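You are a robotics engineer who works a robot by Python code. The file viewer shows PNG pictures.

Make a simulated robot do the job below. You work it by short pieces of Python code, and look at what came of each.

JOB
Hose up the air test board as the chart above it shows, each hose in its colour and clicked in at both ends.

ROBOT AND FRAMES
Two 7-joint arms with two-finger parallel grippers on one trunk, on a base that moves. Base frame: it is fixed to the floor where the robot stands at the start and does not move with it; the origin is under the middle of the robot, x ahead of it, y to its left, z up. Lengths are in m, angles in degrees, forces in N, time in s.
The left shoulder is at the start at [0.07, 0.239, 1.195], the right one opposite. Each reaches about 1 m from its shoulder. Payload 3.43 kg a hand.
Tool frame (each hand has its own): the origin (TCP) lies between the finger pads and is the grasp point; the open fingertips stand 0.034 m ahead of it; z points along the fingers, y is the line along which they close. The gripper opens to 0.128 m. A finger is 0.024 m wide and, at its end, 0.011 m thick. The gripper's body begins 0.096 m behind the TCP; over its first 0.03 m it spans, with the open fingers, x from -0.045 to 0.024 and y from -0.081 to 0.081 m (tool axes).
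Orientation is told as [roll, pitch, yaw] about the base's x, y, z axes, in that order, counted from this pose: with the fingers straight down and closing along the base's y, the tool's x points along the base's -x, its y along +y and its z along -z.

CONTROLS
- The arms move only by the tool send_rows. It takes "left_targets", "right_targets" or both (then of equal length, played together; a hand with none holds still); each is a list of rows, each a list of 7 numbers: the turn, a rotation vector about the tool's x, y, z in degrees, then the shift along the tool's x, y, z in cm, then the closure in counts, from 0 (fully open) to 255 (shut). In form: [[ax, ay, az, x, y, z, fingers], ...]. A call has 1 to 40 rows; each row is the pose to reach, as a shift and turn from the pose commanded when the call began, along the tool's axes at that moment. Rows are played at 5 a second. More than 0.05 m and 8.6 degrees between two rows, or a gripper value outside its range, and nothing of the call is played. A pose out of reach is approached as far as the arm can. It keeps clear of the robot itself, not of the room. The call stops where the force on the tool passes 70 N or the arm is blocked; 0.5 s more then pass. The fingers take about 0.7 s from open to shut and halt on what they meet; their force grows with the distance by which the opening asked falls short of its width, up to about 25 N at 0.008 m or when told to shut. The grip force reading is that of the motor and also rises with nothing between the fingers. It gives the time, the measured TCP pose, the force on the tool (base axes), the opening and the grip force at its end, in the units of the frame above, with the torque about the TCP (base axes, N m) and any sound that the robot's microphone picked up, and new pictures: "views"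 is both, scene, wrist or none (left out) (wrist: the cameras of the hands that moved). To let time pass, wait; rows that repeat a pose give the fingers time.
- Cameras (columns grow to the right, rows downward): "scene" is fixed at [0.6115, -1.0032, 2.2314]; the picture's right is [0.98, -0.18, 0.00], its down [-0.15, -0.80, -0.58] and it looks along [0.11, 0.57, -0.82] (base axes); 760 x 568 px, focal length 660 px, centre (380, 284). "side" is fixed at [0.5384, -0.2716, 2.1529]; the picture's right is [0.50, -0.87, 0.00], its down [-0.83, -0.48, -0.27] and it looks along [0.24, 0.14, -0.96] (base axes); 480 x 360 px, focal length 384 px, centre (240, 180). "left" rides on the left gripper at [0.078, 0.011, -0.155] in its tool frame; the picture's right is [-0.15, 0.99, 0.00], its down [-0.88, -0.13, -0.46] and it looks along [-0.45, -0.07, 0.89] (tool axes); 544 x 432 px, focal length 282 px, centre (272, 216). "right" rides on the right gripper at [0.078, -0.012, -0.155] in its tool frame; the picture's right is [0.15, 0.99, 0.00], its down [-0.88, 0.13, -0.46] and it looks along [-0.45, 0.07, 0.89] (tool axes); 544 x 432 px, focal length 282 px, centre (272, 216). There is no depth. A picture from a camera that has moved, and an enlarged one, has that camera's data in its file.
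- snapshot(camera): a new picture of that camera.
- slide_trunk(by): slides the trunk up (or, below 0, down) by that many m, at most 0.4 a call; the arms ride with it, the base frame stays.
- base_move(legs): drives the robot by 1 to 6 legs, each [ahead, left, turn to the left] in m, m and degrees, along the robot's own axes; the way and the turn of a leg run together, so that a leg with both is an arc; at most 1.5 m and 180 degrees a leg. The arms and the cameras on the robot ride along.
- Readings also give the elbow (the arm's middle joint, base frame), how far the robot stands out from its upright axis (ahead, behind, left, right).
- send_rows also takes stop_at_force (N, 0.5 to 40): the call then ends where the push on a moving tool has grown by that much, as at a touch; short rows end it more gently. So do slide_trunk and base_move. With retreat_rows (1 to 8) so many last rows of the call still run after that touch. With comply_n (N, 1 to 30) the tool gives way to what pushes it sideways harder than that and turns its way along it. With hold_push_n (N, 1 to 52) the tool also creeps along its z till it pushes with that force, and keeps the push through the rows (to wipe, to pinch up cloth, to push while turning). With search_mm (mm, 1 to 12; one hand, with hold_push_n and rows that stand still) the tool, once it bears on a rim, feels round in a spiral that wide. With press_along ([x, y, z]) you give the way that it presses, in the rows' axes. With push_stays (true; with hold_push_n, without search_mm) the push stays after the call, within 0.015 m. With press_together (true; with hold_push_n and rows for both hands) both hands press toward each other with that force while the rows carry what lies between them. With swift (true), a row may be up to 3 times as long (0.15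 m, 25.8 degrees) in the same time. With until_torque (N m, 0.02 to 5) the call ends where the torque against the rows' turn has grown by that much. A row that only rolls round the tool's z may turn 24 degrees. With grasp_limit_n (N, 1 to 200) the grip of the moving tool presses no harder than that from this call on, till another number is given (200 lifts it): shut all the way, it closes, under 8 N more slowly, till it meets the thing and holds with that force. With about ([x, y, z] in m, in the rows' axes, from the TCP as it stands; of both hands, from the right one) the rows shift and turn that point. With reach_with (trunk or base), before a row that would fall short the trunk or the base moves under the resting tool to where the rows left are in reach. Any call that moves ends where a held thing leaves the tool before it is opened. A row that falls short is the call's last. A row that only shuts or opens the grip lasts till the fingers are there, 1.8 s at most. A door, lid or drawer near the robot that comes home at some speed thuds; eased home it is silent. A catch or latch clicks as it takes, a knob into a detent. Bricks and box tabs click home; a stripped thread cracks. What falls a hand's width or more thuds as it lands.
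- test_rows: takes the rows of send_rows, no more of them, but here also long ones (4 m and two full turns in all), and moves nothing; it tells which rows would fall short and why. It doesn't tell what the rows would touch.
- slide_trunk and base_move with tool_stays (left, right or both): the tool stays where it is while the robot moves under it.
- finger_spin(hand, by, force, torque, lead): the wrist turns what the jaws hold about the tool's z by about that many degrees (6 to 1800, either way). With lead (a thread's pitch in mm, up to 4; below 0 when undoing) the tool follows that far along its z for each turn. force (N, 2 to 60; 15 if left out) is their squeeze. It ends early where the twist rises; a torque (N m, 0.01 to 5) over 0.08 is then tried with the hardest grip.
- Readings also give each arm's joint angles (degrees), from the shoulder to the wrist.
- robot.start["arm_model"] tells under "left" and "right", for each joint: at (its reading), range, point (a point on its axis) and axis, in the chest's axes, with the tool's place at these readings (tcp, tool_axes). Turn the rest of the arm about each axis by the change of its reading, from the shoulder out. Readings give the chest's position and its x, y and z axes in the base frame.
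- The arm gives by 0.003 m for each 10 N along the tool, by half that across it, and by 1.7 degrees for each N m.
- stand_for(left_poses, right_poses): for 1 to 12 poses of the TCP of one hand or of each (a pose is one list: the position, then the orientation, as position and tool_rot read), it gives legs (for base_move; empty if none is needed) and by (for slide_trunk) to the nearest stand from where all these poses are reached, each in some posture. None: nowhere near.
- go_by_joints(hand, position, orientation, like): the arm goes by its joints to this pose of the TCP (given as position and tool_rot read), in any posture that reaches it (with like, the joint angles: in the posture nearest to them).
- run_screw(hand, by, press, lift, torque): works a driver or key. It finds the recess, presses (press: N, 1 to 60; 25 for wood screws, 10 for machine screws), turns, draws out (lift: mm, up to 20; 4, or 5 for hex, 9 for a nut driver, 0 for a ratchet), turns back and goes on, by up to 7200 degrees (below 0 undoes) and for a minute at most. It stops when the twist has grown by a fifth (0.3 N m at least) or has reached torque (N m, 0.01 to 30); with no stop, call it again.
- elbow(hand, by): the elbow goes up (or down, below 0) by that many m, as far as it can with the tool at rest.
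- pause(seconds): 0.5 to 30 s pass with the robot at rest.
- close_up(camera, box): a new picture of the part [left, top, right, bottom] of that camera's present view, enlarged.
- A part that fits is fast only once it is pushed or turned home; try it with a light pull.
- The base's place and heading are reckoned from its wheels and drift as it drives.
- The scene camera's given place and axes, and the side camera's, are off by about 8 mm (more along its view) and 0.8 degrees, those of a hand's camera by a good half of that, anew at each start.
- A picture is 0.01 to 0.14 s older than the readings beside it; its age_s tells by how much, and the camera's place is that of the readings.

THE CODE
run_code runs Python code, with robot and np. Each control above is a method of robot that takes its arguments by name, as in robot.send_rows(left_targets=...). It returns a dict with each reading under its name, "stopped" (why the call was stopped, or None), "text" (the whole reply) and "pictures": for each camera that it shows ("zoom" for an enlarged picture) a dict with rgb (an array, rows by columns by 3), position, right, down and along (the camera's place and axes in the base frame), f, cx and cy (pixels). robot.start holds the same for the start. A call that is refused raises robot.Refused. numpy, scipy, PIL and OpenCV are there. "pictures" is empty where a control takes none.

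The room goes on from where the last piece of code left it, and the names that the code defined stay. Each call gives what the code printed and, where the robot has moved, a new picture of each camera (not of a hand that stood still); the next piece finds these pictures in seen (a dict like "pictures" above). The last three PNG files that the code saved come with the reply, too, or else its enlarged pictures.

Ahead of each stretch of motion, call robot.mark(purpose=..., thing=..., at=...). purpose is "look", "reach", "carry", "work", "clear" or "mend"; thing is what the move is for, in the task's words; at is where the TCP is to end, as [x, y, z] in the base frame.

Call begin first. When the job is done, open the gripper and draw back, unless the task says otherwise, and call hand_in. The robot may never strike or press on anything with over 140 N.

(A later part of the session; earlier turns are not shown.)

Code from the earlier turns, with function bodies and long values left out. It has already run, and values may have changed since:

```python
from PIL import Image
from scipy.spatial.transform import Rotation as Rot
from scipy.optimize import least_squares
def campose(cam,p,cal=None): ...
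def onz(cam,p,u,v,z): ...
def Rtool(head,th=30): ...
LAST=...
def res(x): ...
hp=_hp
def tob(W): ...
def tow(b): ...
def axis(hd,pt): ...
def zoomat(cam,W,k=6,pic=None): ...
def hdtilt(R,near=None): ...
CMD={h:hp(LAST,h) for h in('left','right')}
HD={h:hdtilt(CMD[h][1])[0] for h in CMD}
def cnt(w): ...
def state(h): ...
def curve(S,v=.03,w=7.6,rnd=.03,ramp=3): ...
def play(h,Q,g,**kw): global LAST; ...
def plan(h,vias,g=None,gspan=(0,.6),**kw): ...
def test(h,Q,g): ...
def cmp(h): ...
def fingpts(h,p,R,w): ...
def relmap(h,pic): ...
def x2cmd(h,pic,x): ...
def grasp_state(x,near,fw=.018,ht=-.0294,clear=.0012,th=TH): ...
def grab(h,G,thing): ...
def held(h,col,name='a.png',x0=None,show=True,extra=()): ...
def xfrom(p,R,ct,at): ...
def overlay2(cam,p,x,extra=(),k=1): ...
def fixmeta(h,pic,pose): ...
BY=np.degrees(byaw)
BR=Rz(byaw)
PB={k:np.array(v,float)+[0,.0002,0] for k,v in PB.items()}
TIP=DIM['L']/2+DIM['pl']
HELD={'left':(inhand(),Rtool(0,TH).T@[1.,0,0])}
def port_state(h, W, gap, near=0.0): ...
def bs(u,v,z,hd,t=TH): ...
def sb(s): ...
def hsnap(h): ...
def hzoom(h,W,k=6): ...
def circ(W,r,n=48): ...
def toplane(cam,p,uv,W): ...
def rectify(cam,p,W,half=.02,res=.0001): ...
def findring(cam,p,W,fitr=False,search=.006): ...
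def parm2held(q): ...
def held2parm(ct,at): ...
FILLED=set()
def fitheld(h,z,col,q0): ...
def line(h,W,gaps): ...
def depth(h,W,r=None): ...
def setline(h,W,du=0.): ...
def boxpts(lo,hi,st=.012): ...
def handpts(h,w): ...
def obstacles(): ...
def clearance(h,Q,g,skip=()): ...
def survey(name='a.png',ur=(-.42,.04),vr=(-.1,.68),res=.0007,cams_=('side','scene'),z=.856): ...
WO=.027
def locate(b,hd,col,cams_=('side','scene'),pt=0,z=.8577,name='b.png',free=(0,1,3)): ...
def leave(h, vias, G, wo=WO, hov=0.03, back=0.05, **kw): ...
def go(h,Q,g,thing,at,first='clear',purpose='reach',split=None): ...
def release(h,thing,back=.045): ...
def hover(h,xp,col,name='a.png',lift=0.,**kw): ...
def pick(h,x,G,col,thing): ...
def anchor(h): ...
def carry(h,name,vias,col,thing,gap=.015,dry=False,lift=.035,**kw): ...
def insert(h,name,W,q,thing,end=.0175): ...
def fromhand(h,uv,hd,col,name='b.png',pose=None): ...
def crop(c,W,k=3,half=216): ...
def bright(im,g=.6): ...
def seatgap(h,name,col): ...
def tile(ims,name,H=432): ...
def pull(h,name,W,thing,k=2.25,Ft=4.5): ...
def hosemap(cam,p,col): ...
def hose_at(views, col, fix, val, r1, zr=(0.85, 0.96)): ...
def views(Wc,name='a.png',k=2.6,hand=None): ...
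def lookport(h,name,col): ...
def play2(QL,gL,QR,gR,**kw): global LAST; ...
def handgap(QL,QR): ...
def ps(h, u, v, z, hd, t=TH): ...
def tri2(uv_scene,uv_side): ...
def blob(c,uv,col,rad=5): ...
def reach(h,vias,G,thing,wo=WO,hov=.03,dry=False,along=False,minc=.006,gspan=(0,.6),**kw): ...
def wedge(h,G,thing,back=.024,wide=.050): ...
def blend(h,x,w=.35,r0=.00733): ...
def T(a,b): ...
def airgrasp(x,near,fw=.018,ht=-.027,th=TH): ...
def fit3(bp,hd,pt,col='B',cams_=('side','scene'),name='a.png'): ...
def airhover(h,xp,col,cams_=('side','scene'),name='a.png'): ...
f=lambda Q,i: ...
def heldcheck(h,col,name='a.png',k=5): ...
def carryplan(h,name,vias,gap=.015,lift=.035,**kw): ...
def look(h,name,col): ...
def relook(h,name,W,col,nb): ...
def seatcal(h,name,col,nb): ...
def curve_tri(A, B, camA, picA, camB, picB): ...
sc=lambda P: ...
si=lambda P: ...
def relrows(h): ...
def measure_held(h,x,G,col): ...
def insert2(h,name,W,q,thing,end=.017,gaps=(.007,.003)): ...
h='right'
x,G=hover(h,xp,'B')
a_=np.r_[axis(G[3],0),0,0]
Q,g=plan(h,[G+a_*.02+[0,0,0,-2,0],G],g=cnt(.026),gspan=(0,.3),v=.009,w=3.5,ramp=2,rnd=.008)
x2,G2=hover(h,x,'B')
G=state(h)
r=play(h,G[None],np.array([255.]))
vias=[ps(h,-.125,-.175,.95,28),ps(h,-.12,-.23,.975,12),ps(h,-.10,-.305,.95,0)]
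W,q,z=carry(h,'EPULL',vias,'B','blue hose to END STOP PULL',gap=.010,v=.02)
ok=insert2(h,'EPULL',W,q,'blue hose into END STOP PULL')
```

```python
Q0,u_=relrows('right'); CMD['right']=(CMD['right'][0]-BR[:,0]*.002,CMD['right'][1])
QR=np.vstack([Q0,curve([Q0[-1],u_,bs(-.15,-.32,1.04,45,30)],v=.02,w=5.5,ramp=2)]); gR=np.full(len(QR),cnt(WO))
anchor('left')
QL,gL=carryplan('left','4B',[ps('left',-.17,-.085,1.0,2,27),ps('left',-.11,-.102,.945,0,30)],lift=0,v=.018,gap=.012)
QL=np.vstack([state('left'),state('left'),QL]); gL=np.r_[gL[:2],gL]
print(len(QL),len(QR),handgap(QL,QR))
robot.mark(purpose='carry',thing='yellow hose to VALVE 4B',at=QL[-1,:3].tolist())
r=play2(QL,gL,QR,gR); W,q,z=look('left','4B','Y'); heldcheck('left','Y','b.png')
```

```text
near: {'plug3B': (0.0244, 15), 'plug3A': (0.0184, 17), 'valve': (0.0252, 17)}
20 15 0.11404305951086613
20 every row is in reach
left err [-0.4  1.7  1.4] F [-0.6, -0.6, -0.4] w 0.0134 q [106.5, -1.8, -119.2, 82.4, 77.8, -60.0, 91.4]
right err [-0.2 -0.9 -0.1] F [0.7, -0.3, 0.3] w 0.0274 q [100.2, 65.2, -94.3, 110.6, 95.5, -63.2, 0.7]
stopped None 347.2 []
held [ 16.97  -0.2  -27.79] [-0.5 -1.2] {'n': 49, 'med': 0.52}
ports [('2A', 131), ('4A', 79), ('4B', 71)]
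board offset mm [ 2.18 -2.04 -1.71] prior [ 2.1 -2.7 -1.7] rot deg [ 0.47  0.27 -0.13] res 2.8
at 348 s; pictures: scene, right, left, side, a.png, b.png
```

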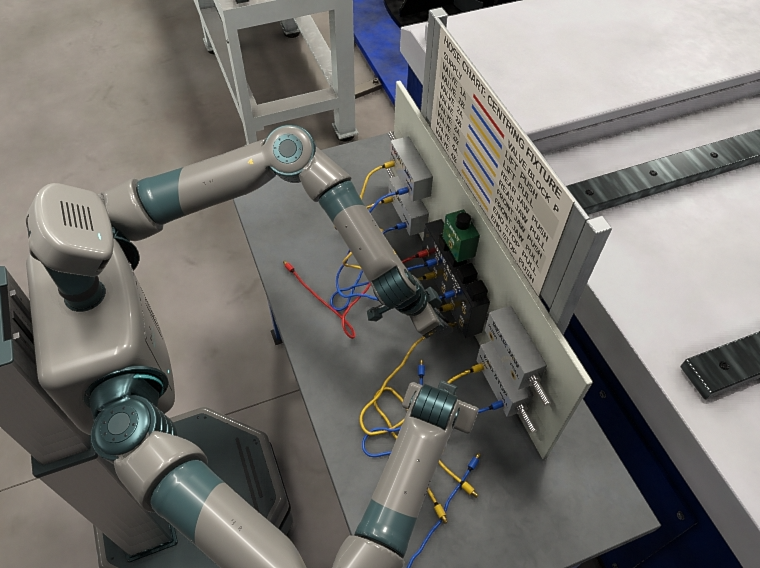

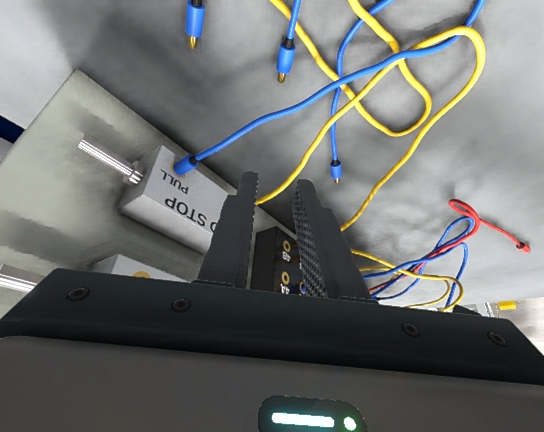

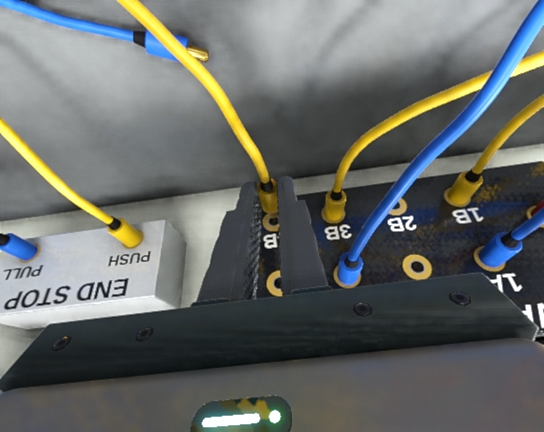

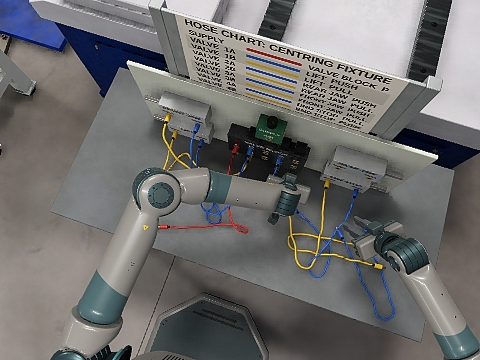

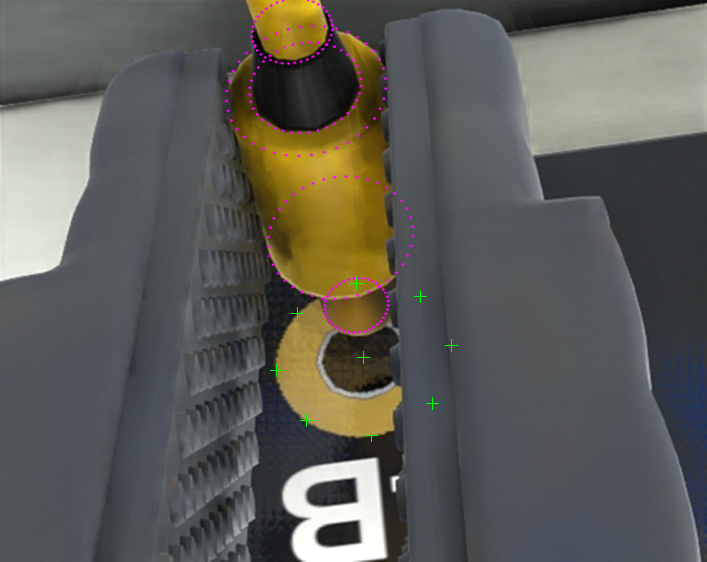

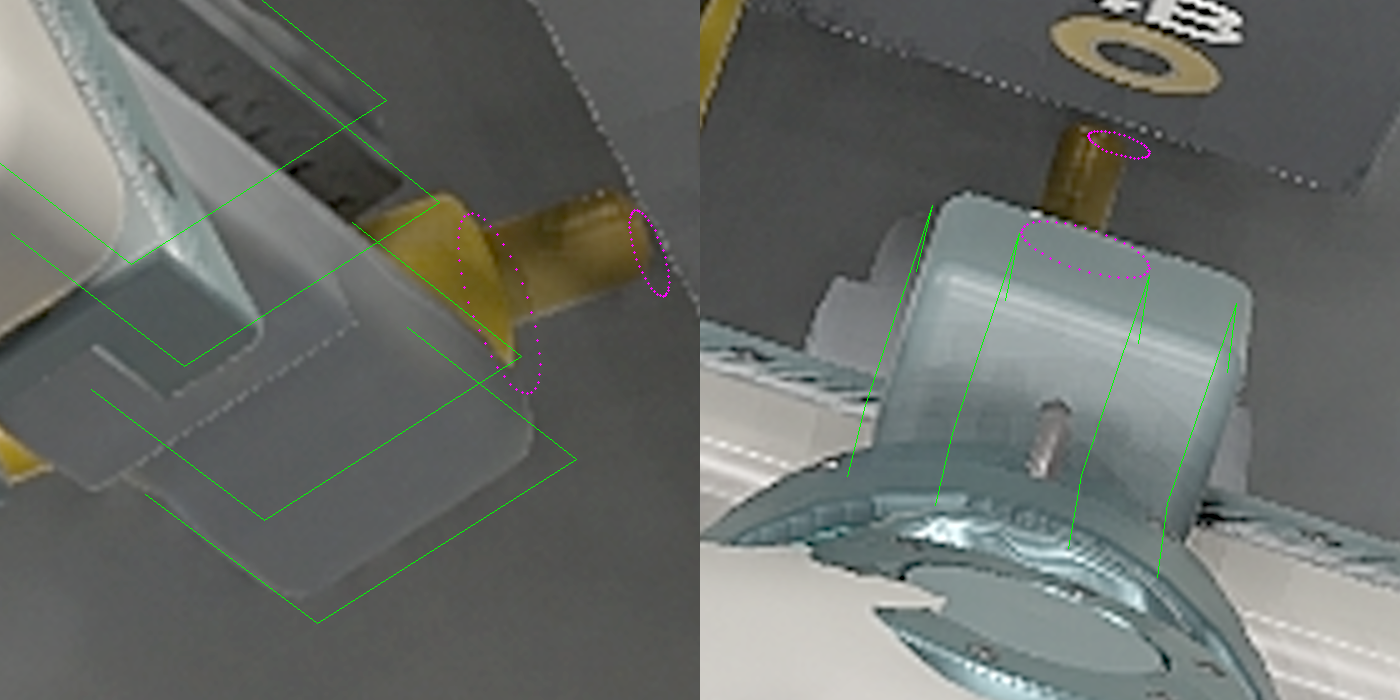

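```python
ok=insert2('left','4B',W,q,'yellow hose into VALVE 4B',gaps=(.009,.006,.003)); print(ok)
views(tow([-.2,-.22,.87]),'a.png',2.8)
```

```text
t 350.0 stopped stopped in row 9 (left hand): the force on the tool changed by as much as was asked; the commanded pose now lies on the row's line, as far along as the tool got err mm [-18.5  -1.    0.6] deg [0.  2.2 0.2] F(board) [-5.8  0.4  0.6] w 0.0134 gf 25.1 q [105.4, -2.9, -118.9, 77.9, 80.6, -60.4, 87.1] ["left joints allow a turn about the tool's z of: [260.0, -90.0]", "stopped in row 9 (left hand): the force on the tool changed by as much as was asked; the commanded pose now lies on the row's line, as far along as the tool got"]
tip rel. port [-2.54 -0.67 -0.99]
False
at 350 s; pictures: scene, left, side, a.png
```

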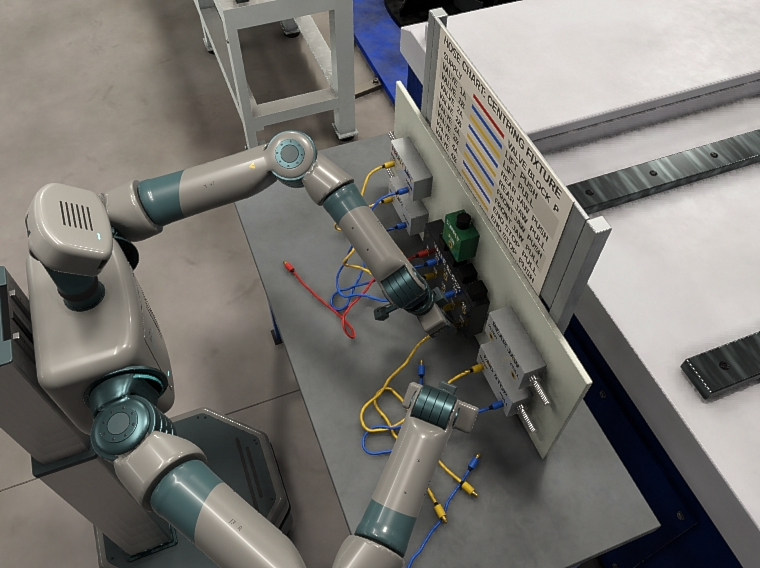

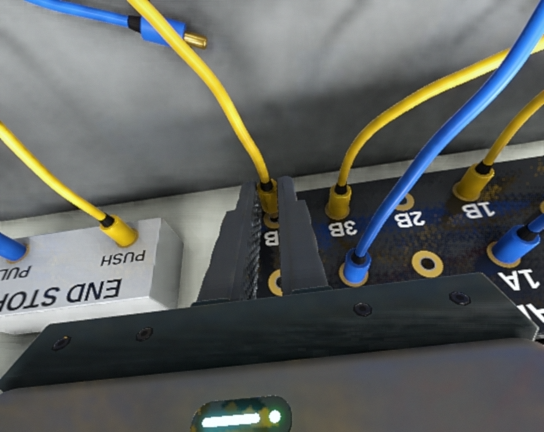

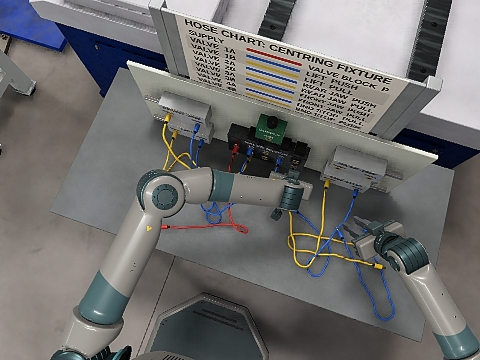

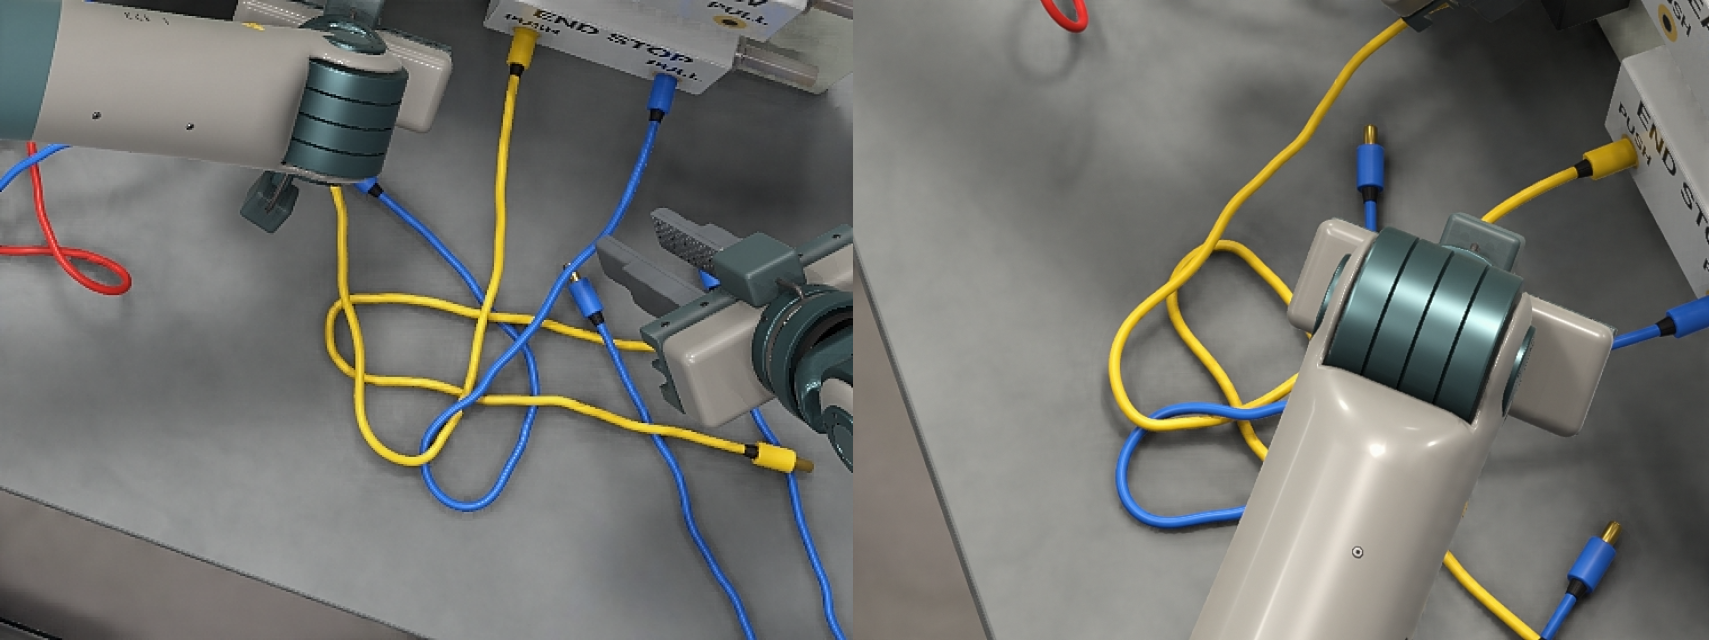

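```python
h='left'
def rimlook(h,name,W,col,nb):
    # tool pose as read; where the pin tip stands against the ring, both taken on the face's plane
    keep=CMD[h]; p,R=hp(LAST,h); CMD[h]=(p,R)
    z=hzoom(h,W); q,i=fitheld(h,z,col,held2parm(*HELD[h])); ct,at=parm2held(q); tip=p+R@(ct+at*TIP); o=campose(h,z)[0]
    Wp=W+BR[:,0]*((tip-W)@BR[:,0]); ims=[]
    print('held',(q[:3]*1000).round(2),q[3:].round(1),i,'tilt read/commanded',round(hdtilt(R,HD[h])[1],1),round(hdtilt(keep[1],HD[h])[1],1))
    for n in [name]+list(nb):
        Wn=Wp+BR@(PB[n]-PB[name]); d,im=findring(h,hzoom(h,Wn),Wn,search=.005); ims.append(im); print(n,d['inl'],'ring - tip',((d['W']-BR@(PB[n]-PB[name])-tip)@BR*1000).round(2))
    ims.append(bright(crop('scene',W,4))); CMD[h]=keep; tile(ims,'a.png',450); Image.fromarray(overlay2(h,z,xfrom(p,R,ct,at),k=1.4)).save('b.png'); return q
q2=rimlook(h,'4B',W,'Y',['2A','4A'])
```

```text
held [ 16.94  -0.19 -27.82] [-0.5 -1.4] {'n': 48, 'med': 0.35} tilt read/commanded 29.1 31.2
4B 51 ring - tip [-0.    1.26  3.9 ]
2A 127 ring - tip [ 0.   -0.39  3.89]
4A 66 ring - tip [-0.    1.19  3.74]
at 350 s; pictures: a.png, b.png
```

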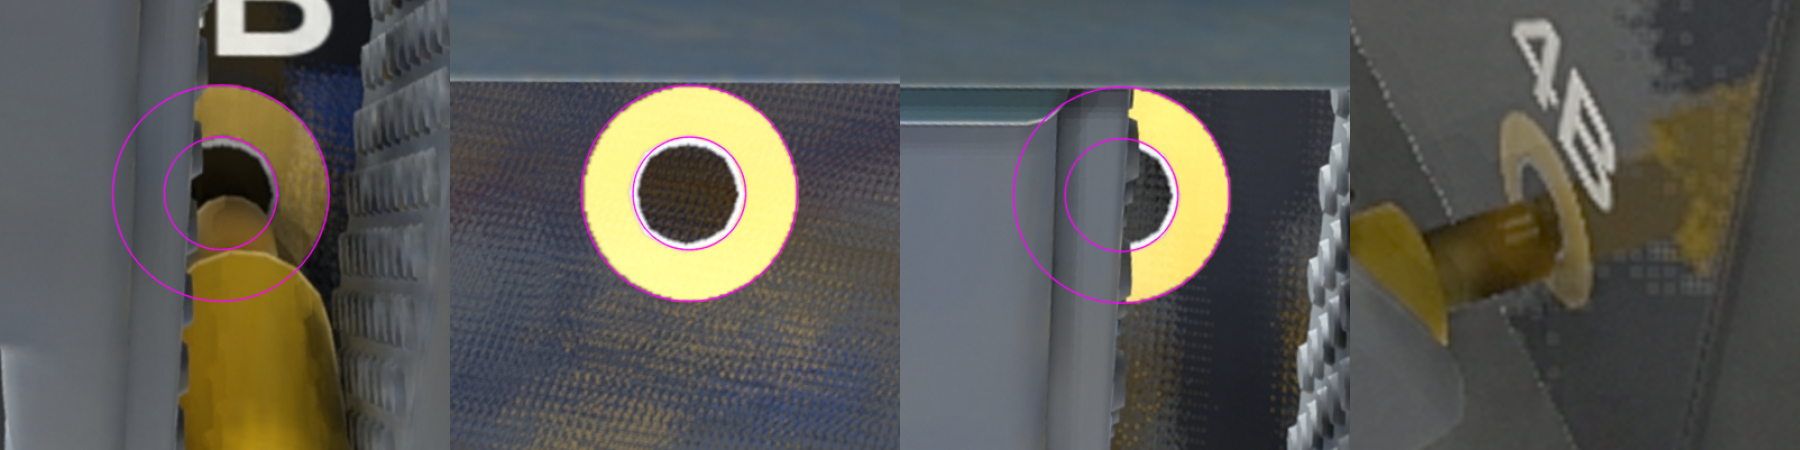

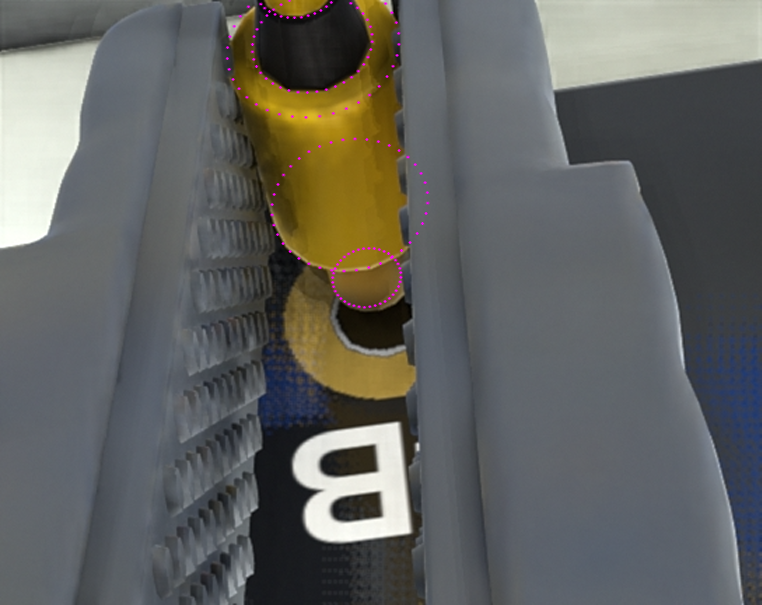

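```python
def ringfit(h,name,Wg,nb,Rr):
    keep=CMD[h]; CMD[h]=(keep[0],Rr); obs=[]
    for n in [name]+list(nb):
        Wn=Wg+BR@(PB[n]-PB[name]); z=hzoom(h,Wn); d,im=findring(h,z,Wn,search=.006); obs.append((n,d))
    o=campose(h,z)[0]; CMD[h]=keep
    def f(d):
        dR=Rot.from_rotvec(d[3:]*1e-3).as_matrix(); r=[]
        for n,m in obs:
            Wn=Wg+BR@d[:3]*1e-3+dR@BR@(PB[n]-PB[name]); v=Wn-o; Wp=o+v*((m['W']-o)@BR[:,0])/(v@BR[:,0]); r+=list(((Wp-m['W'])@BR)[1:]*1000/.1)
        return np.r_[r,d[:3]/20,d[3:]/4]
    s=least_squares(f,np.zeros(6)); print([(n,m['inl']) for n,m in obs],'rot',np.degrees(s.x[3:]*1e-3).round(2),'res',np.abs(s.fun[:-6]).max().round(1))
    return Wg+BR@s.x[:3]*1e-3,o
q2[3]=0; ct,at=parm2held(q2); Rr=hp(LAST,h)[1]; tip=CMD[h][0]+Rr@(ct+at*TIP)
Wt,o=ringfit(h,'4B',tip+[0,0,.003],['2A','4A'],Rr); k=((Wt-o)@BR[:,0])/((tip-o)@BR[:,0]); print('scale',k,(Wt-tip)@BR*1000)
oc=Rr.T@(o-CMD[h][0]); tipc=oc+(ct+at*TIP-oc)*k; HELD[h]=(tipc-at*TIP,at); print(held2parm(*HELD[h]))
s0=state(h); S=s0+np.r_[BR@np.array([-.005,.0005,.0018]),0,0]
robot.mark(purpose='mend',thing='yellow hose: line the pin up with VALVE 4B',at=S[:3].tolist()); r=play(h,np.array([s0+np.r_[-BR[:,0]*.004,0,0],S,S]),np.full(3,255))
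Rr=hp(LAST,h)[1]; tip=CMD[h][0]+Rr@(HELD[h][0]+HELD[h][1]*TIP); Wt,o=ringfit(h,'4B',tip+BR[:,0]*.003,['2A','4A'],Rr); print('port - tip',(Wt-tip)@BR*1000,hdtilt(Rr,HD[h]))
tile([bright(crop('scene',Wt,5)),hzoom(h,Wt)['rgb'].astype(np.uint8),bright(crop('side',Wt,5))],'b.png',500)
```

```text
[('4B', 55), ('2A', 127), ('4A', 66)] rot [-0.01  0.43 -0.27] res 1.5
scale 1.010586382694753 [1.9876 0.8422 2.7094]
[ 0.019  -0.0003 -0.0291  0.     -1.3573]
t 350.9 stopped None err mm [2.1 0.2 0.2] deg [0.  1.7 0.4] F(board) [-0.  -0.1 -0.8] w 0.0134 gf 25.4 q [105.7, -2.7, -118.9, 79.2, 79.9, -60.5, 88.2] ["left joints allow a turn about the tool's z of: [260.0, -90.0]"]
[('4B', 54), ('2A', 113), ('4A', 66)] rot [-0.03  0.22 -0.03] res 1.2
port - tip [2.6088 0.7461 2.4158] (np.float64(11.397579173404552), np.float64(29.601053045734563))
at 351 s; pictures: scene, left, side, b.png
```

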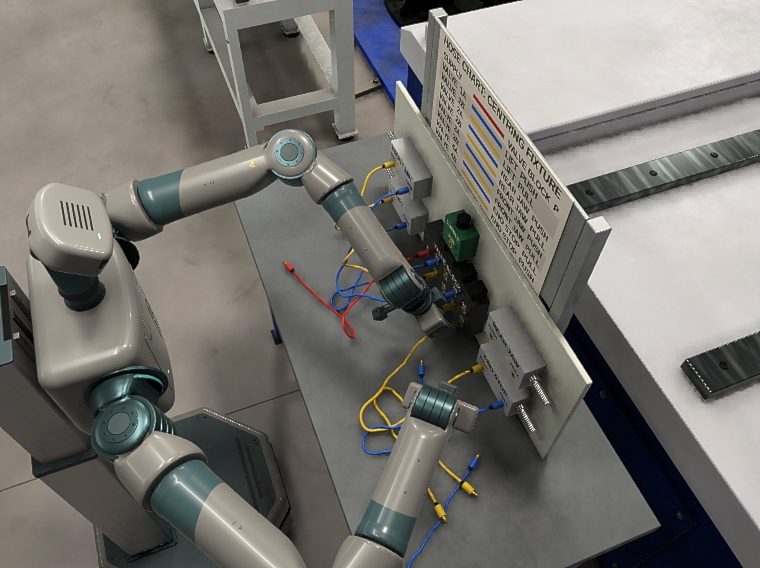

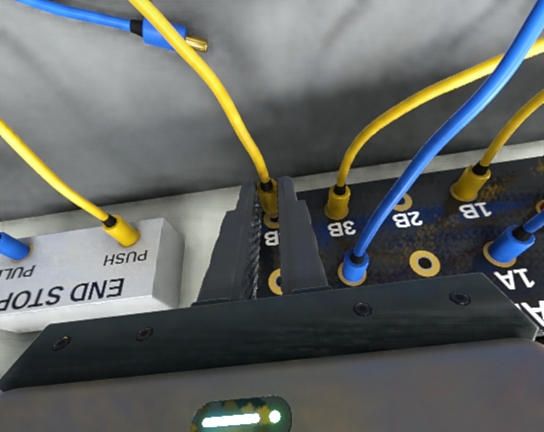

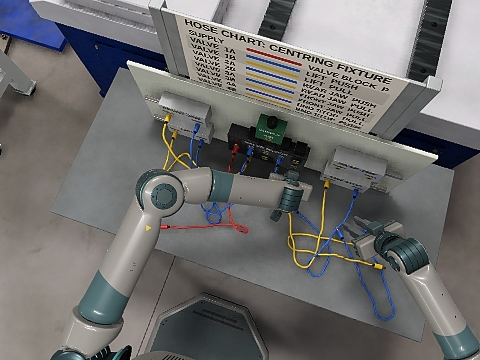

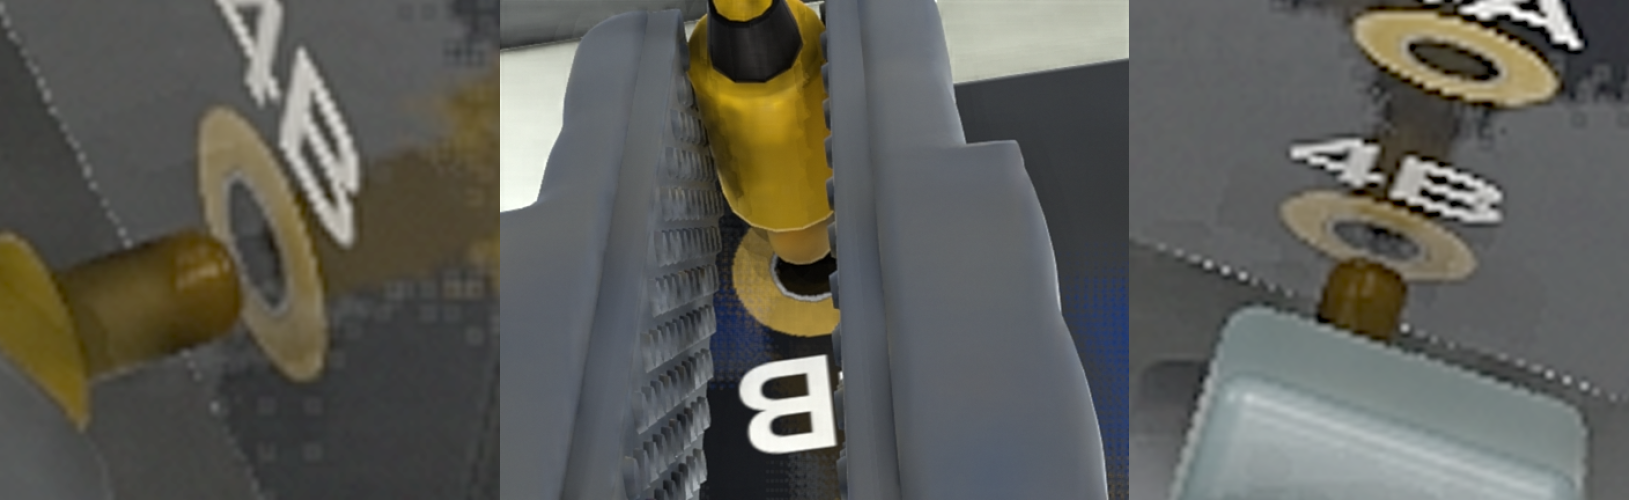

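```python
CMD[h]=(CMD[h][0],Rtool(HD[h],29.7)); s0=state(h); tip=CMD[h][0]+CMD[h][1]@(HELD[h][0]+HELD[h][1]*TIP); W=tip+BR@np.array([.0026,.0007,.0027])
sh=s0+np.r_[BR@np.array([0,.0007,.0027]),0,0]; fw_=lambda d:sh+np.r_[BR[:,0]*(d+.0026),0,0]
Q=np.array([sh,sh]+[fw_(d) for d in(-.001,.0015,.004,.007,.0095,.012,.014,.016,.0175,.0185,.0185)])
robot.mark(purpose='work',thing='yellow hose into VALVE 4B',at=Q[-4,:3].tolist())
r=play(h,Q,np.full(len(Q),255),stop_at_force=20); print(depth(h,W))
if 'heard' in r['text'] and not r['stopped']:
    F=(np.array(r[h+'_contact_force'])@BR)[0]; bk=(4.5-F)/2.25e-0*1e-3; S=Q[-1]-np.r_[BR[:,0]*bk,0,0]; d0=depth(h,W)[0]
    robot.mark(purpose='work',thing='light pull: yellow hose in VALVE 4B',at=S[:3].tolist()); r=play(h,np.array([(Q[-1]+2*S)/3,S,S,S]),np.full(4,255)); print('moved',d0-depth(h,W)[0])
    tile([hzoom(h,W-BR[:,0]*.005)['rgb'].astype(np.uint8),bright(crop('scene',W,4)),bright(crop('side',W,4))],'b.png')
```

```text
t 353.9 stopped None err mm [-1.3 -1.  -1.1] deg [0.3 0.9 0.2] F(board) [-9.8 -0.3 -1.8] w 0.0134 gf 25.3 q [104.4, -3.0, -117.9, 74.4, 81.7, -60.7, 83.2] ["left joints allow a turn about the tool's z of: [250.0, -90.0]", 'heard: snap']
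[16.78 -0.63 -1.72]
t 354.8 stopped None err mm [ 4.7 -0.9 -1.5] deg [0.2 0.1 0.2] F(board) [ 2.4 -1.  -2.8] w 0.0134 gf 24.5 q [105.2, -3.1, -119.1, 75.7, 81.2, -59.7, 85.1] ["left joints allow a turn about the tool's z of: [250.0, -90.0]"]
moved 0.030000000000001137
at 355 s; pictures: scene, left, side, b.png
```

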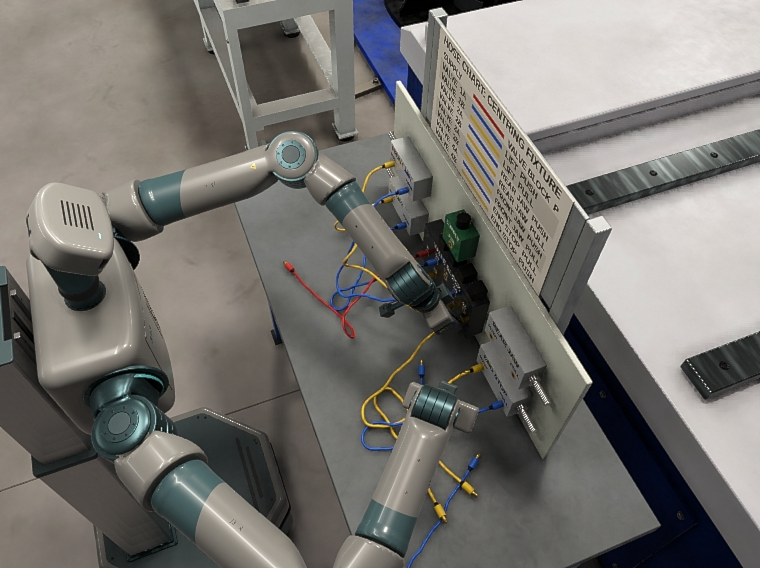

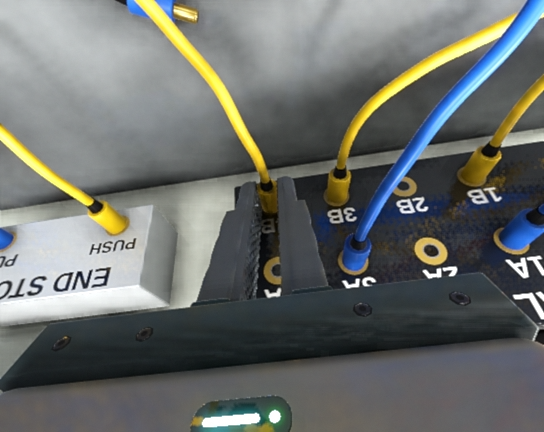

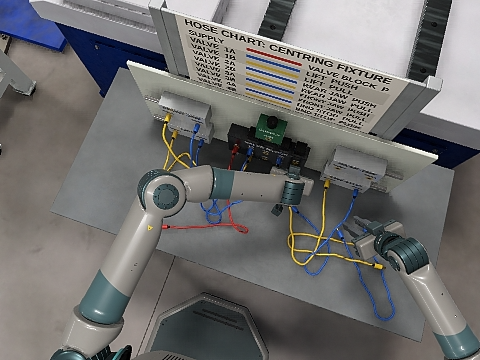

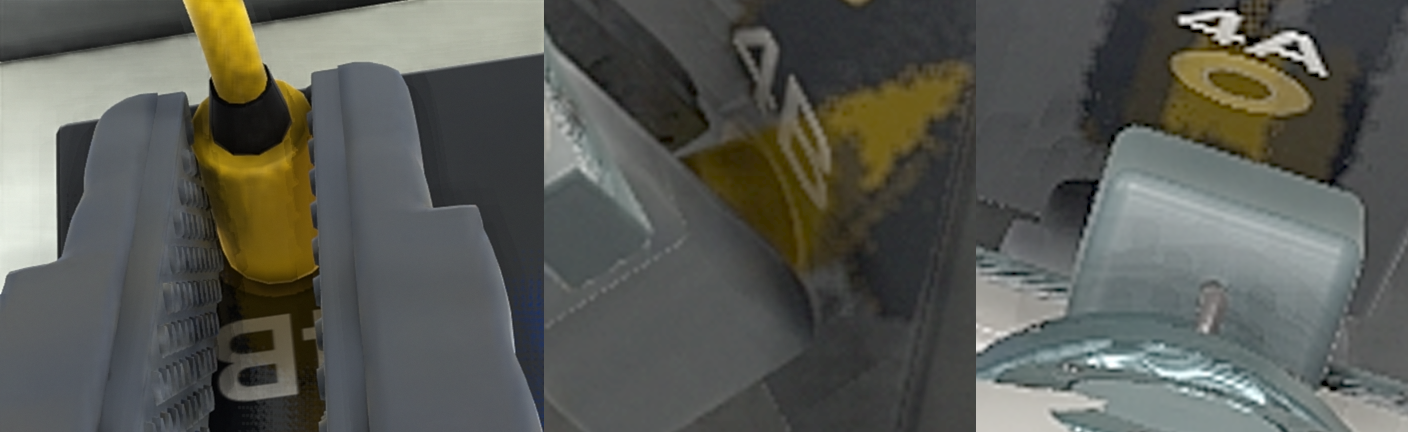

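```python
FILLED.add('4B'); print(LAST.get('left_mean force'))
pic=robot.snapshot(camera='scene')['pictures']['scene']; b=tob(onz('scene',pic,421,370,.858)); print(b)
xa=locate(b[:2],65,'B',cams_=('scene',))
b=tob(onz('scene',pic,289,267,.858)); xr=locate(b[:2],95,'R',cams_=('scene',),name='c.png')
sc_=zoomat('scene',xa[:3],6); sd=zoomat('side',tow([-.17,-.17,.88]),5); rp=fixmeta('right',hsnap('right'),CMD['right']); rz=fixmeta('right',zoomat('right',xa[:3],3,pic=rp),CMD['right'])
V=[('scene',sc_,hosemap('scene',sc_,'Y')),('side',sd,hosemap('side',sd,'Y')),('right',rz,hosemap('right',rz,'Y'))]
for u_ in(-.12,-.14,-.16,-.18): print(hose_at(V,'Y',0,u_,(-.175,-.10)),hose_at(V[1:],'Y',0,u_,(-.26,-.19)))
tile([sc_['rgb'].astype(np.uint8),sd['rgb'].astype(np.uint8),rz['rgb'].astype(np.uint8)],'a.png',480)
```

```text
[2.4, -1.15, -2.41]
[-0.1172 -0.147   0.858 ]
plug [-0.1164 -0.1487  0.8577] 67.2 0.0 {'n': [65], 'med': 0.10426055800653704}
plug [-0.3177  0.2511  0.8577] 108.9 0.0 {'n': [65], 'med': 0.08641843038437991}
(array([-0.12  , -0.1235,  0.9155]), -1.5) (array([-0.12  , -0.2425,  0.911 ]), 2.8)
(array([-0.14  , -0.1365,  0.91  ]), 2.3) (array([-0.14  , -0.25  ,  0.8995]), 2.9)
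(array([-0.16 , -0.143,  0.903]), 2.3) (array([-0.16  , -0.2555,  0.8885]), 2.6)
(array([-0.18  , -0.15  ,  0.8975]), 2.2) (array([-0.18 , -0.255,  0.881]), 2.6)
at 355 s; pictures: b.png, c.png, a.png
```

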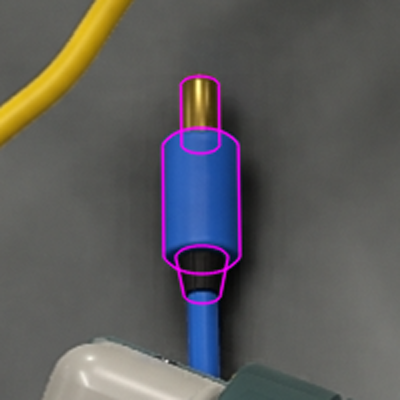

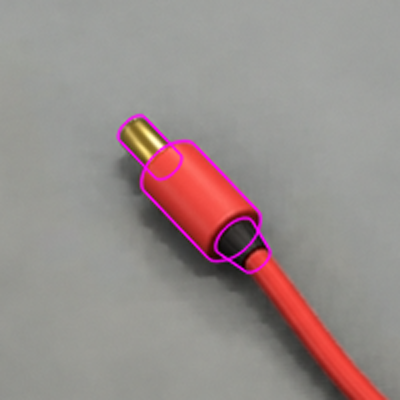

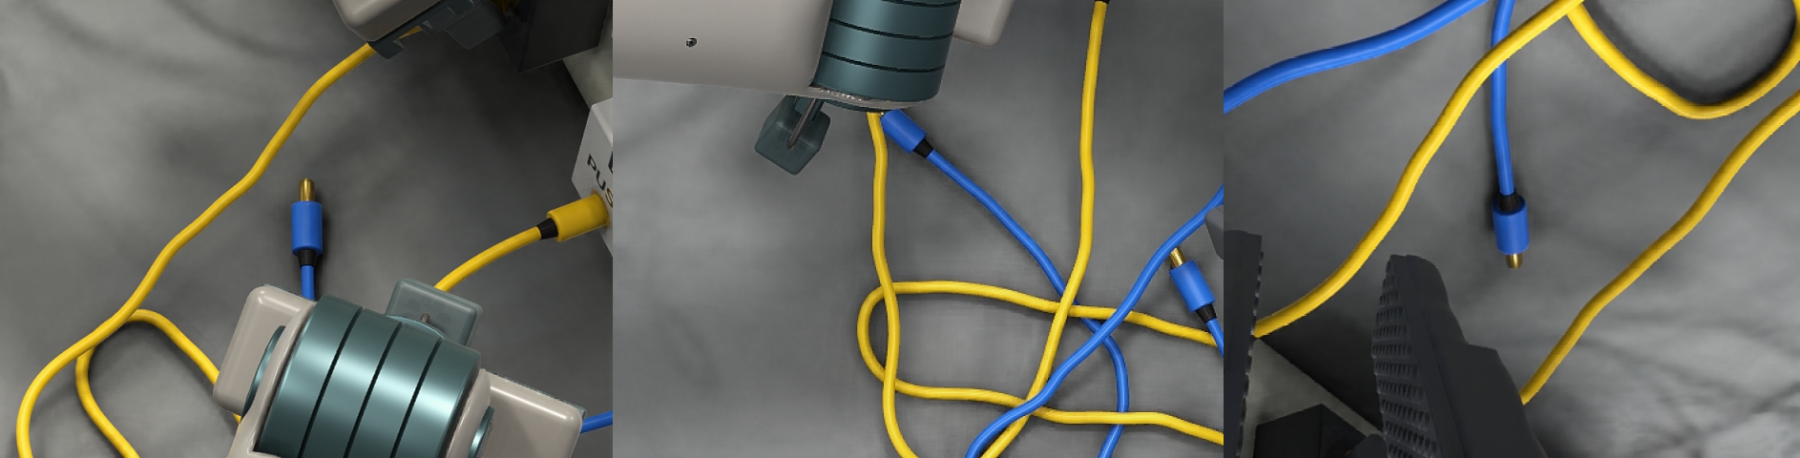

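```python
Gr=grasp_state(xr,BY+100); print(sb(Gr))
keepL=CMD['left']; Q0,u_=relrows('left')
QL=np.vstack([Q0,curve([Q0[-1],u_+[0,0,.015,0,0],bs(-.2,.05,1.1,35,28),Gr+[0,0,.12,-15,0],Gr+[0,0,.03,0,0]],v=.03)]); gL=np.full(len(QL),cnt(WO))
test('left',np.vstack([QL,Gr]),np.r_[gL,gL[-1]]); CMD['left']=keepL
h='right'; G=grasp_state(xa,BY+60); reach(h,[],G,'x',along=True,hov=.04,dry=True)
```

```text
[ -0.3119   0.234    0.8871 108.9249  30.    ]
27 rows: left hand would fall short: row 22, 23, 24, 25, 26, 27 (row 22: joint 3, 7 at its end (1 is at the shoulder); short by 0.011 m and 2.0 degrees; another posture of the arm reaches the last pose; with reach_with the robot looks for a place from which the rows are in reach)
near: {}
11 rows: every row is in reach
at 355 s; pictures: scene, side
```

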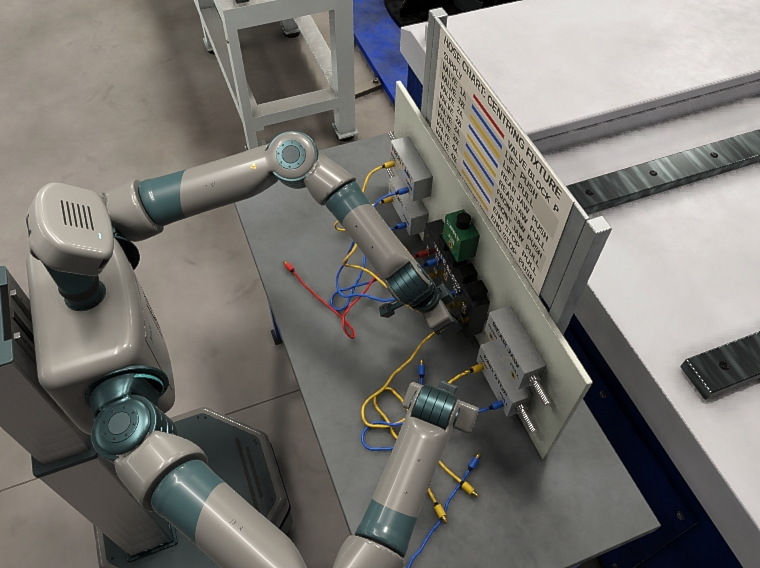

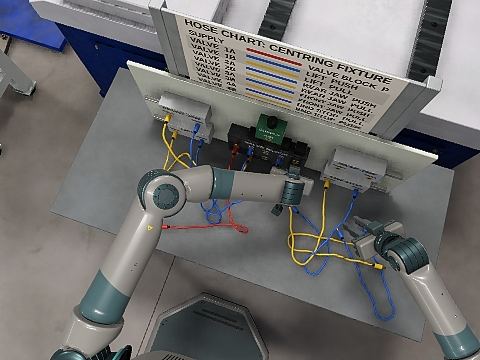

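```python
Q0,u_=relrows('left'); CMD['left']=(CMD['left'][0]-BR[:,0]*.001,CMD['left'][1])
QL=np.vstack([Q0,curve([Q0[-1],u_+[0,0,.015,0,0],bs(-.17,.05,1.12,0,26),bs(-.33,.46,1.15,0,15)],v=.035,rnd=.05)]); gL=np.full(len(QL),cnt(.06)); gL[:7]=cnt(WO); gL[7:14]=np.linspace(cnt(WO),cnt(.06),7)
d_=-Rtool(*G[3:])[:,2]; QR,gR=plan('right',[G+np.r_[d_*.11,0,0],G+np.r_[d_*.04,0,0]],g=cnt(WO),v=.016)
QR=np.vstack([np.repeat(state('right')[None],7,0),QR]); gR=np.full(len(QR),cnt(WO))
print(len(QL),len(QR),handgap(QL,QR)); clearance('left',QL[3:],gL[3:]); clearance('right',np.vstack([QR,G]),np.r_[gR,gR[-1]])
robot.mark(purpose='reach',thing='blue hose, second plug (4A - END STOP PULL)',at=G[:3].tolist())
r=play2(QL,gL,QR,gR); x,G=hover('right',xa,'B')
```

```text
26 22 0.12403752385170679
near: {'valve': (0.017, 0), 'plug3B': (0.0243, 0), 'plug4B': (0.0155, 0), 'plug3A': (0.0118, 2)}
near: {}
26 every row is in reach
left err [-2.7 -0.1  3.9] F [0.4, -1.0, -0.6] w 0.0603 q [146.2, 82.0, -116.4, 124.1, 102.4, -98.8, 41.5]
right err [ 0.3 -0.9  3. ] F [0.3, 0.2, 0.2] w 0.0274 q [87.8, 49.2, -96.3, 103.6, 94.6, -53.7, -15.4]
stopped None 361.4 []
plug [-0.1148 -0.149   0.8556] 67.5 3.9 r 7.4 {'n': [67], 'med': 0.009025071982659505} move [  8.7  16.3 -38.1] [0.3 3.9]
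at 361 s; pictures: scene, right, left, side, a.png
```

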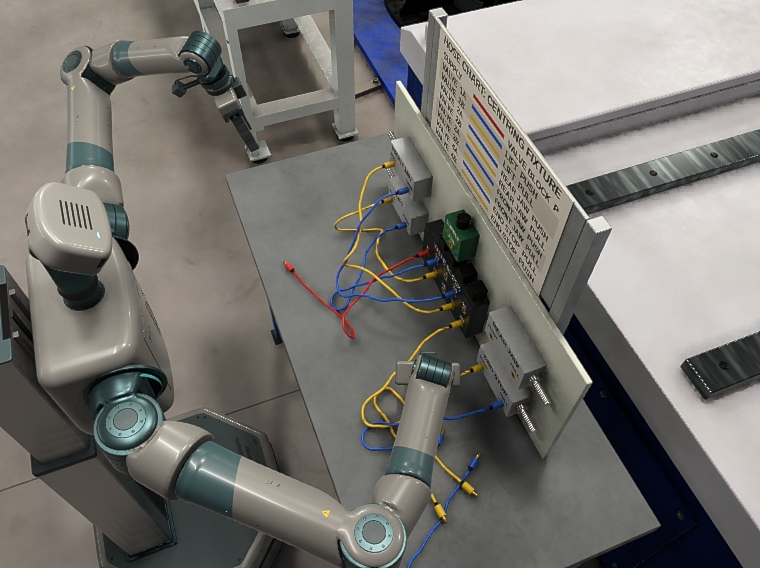

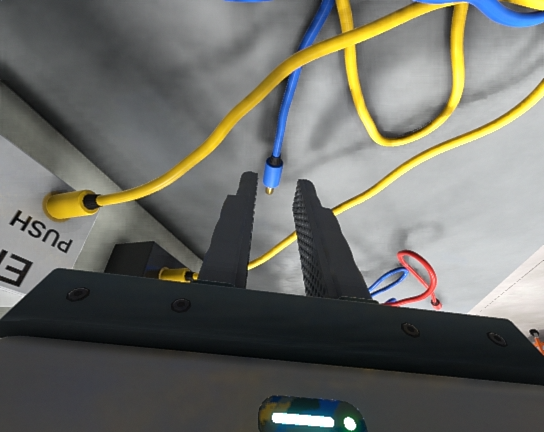

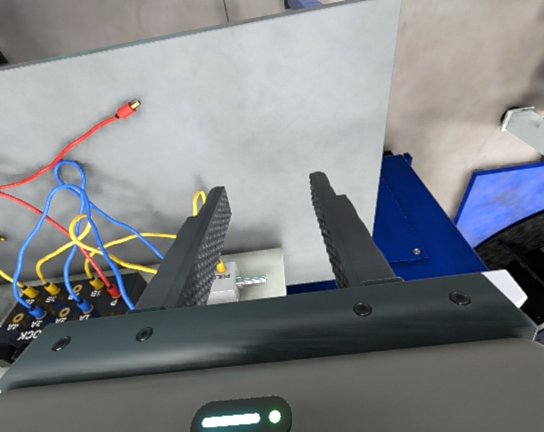

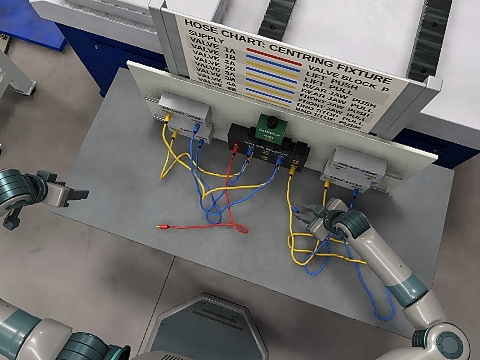

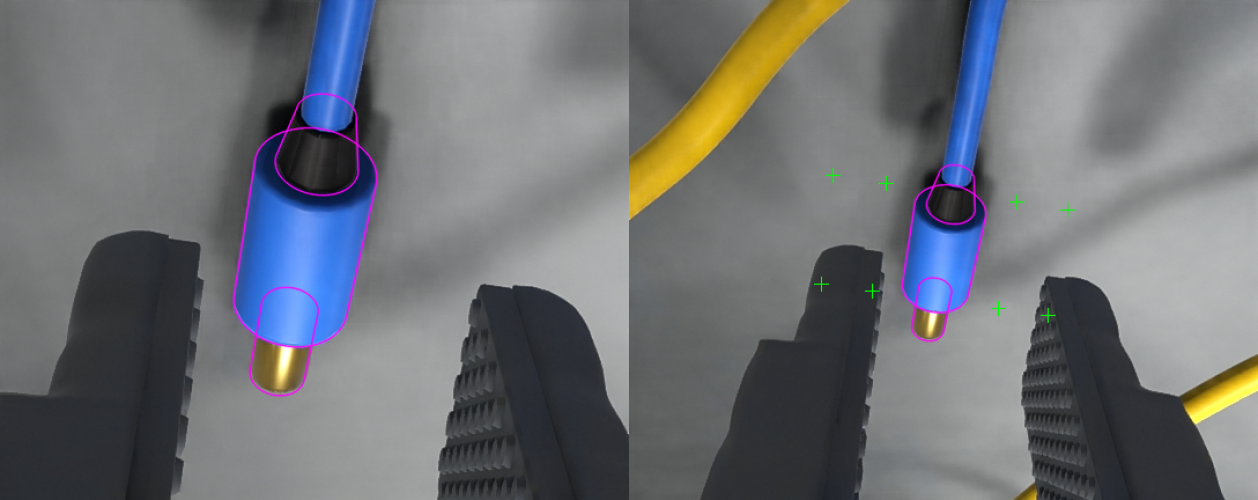

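```python
h='right'; G[2]+=.0005; x[2]+=.0005
q=pick(h,x,G,'B','blue hose, second plug (4A - END STOP PULL)')
assert .0128<LAST['right_width']<.0142 and abs(q[4])<5 and q[0]>.0165
vias=[ps(h,-.118,-.168,.90,58,32),ps(h,-.115,-.165,.965,35,31),ps(h,-.10,-.11,.992,4)]
W,q,z=carry(h,'4A',vias,'B','blue hose to VALVE 4A',gap=.010,v=.018,w=6,lift=0,rnd=.025)
```

```text
t 363.2 stopped None err mm [-0.8  0.8  0. ] deg [ 0.   0.3 -0.4] F(board) [ 1.1 -0.2 -0.7] w 0.0138 gf 24.9 q [82.3, 47.7, -96.4, 101.2, 92.6, -46.4, -17.5] ["right joints allow a turn about the tool's z of: [190.0, -150.0]"]
planned [ 18.   -0.  -29.4] [-0.  0.] held [ 18.01   0.13 -29.38] [0.3 0.7] {'n': 49, 'med': 0.32}
near: {'plug3A': (0.0245, 16), 'valve': (0.0245, 17)}
18 rows: every row is in reach
t 367.3 stopped None err mm [ 1.6 -1.3  2.3] deg [ 0.  -0.   0.4] F(board) [-0.8 -0.6 -0.3] w 0.0138 gf 24.9 q [97.5, 27.2, -96.3, 98.9, 67.7, -77.3, 75.0] ["right joints allow a turn about the tool's z of: [130.0, -250.0]"]
held [ 17.94   0.22 -29.46] [0.9 0.7] {'n': 49, 'med': 0.32}
ports [('2A', 119), ('2B', 113), ('4A', 58)]
board offset mm [ 0.37 -1.02 -1.42] prior [-0.2  0.4 -2.3] rot deg [-0.01  0.25 -0.06] res 1.1
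at 368 s; pictures: scene, right, side, b.png, a.png
```

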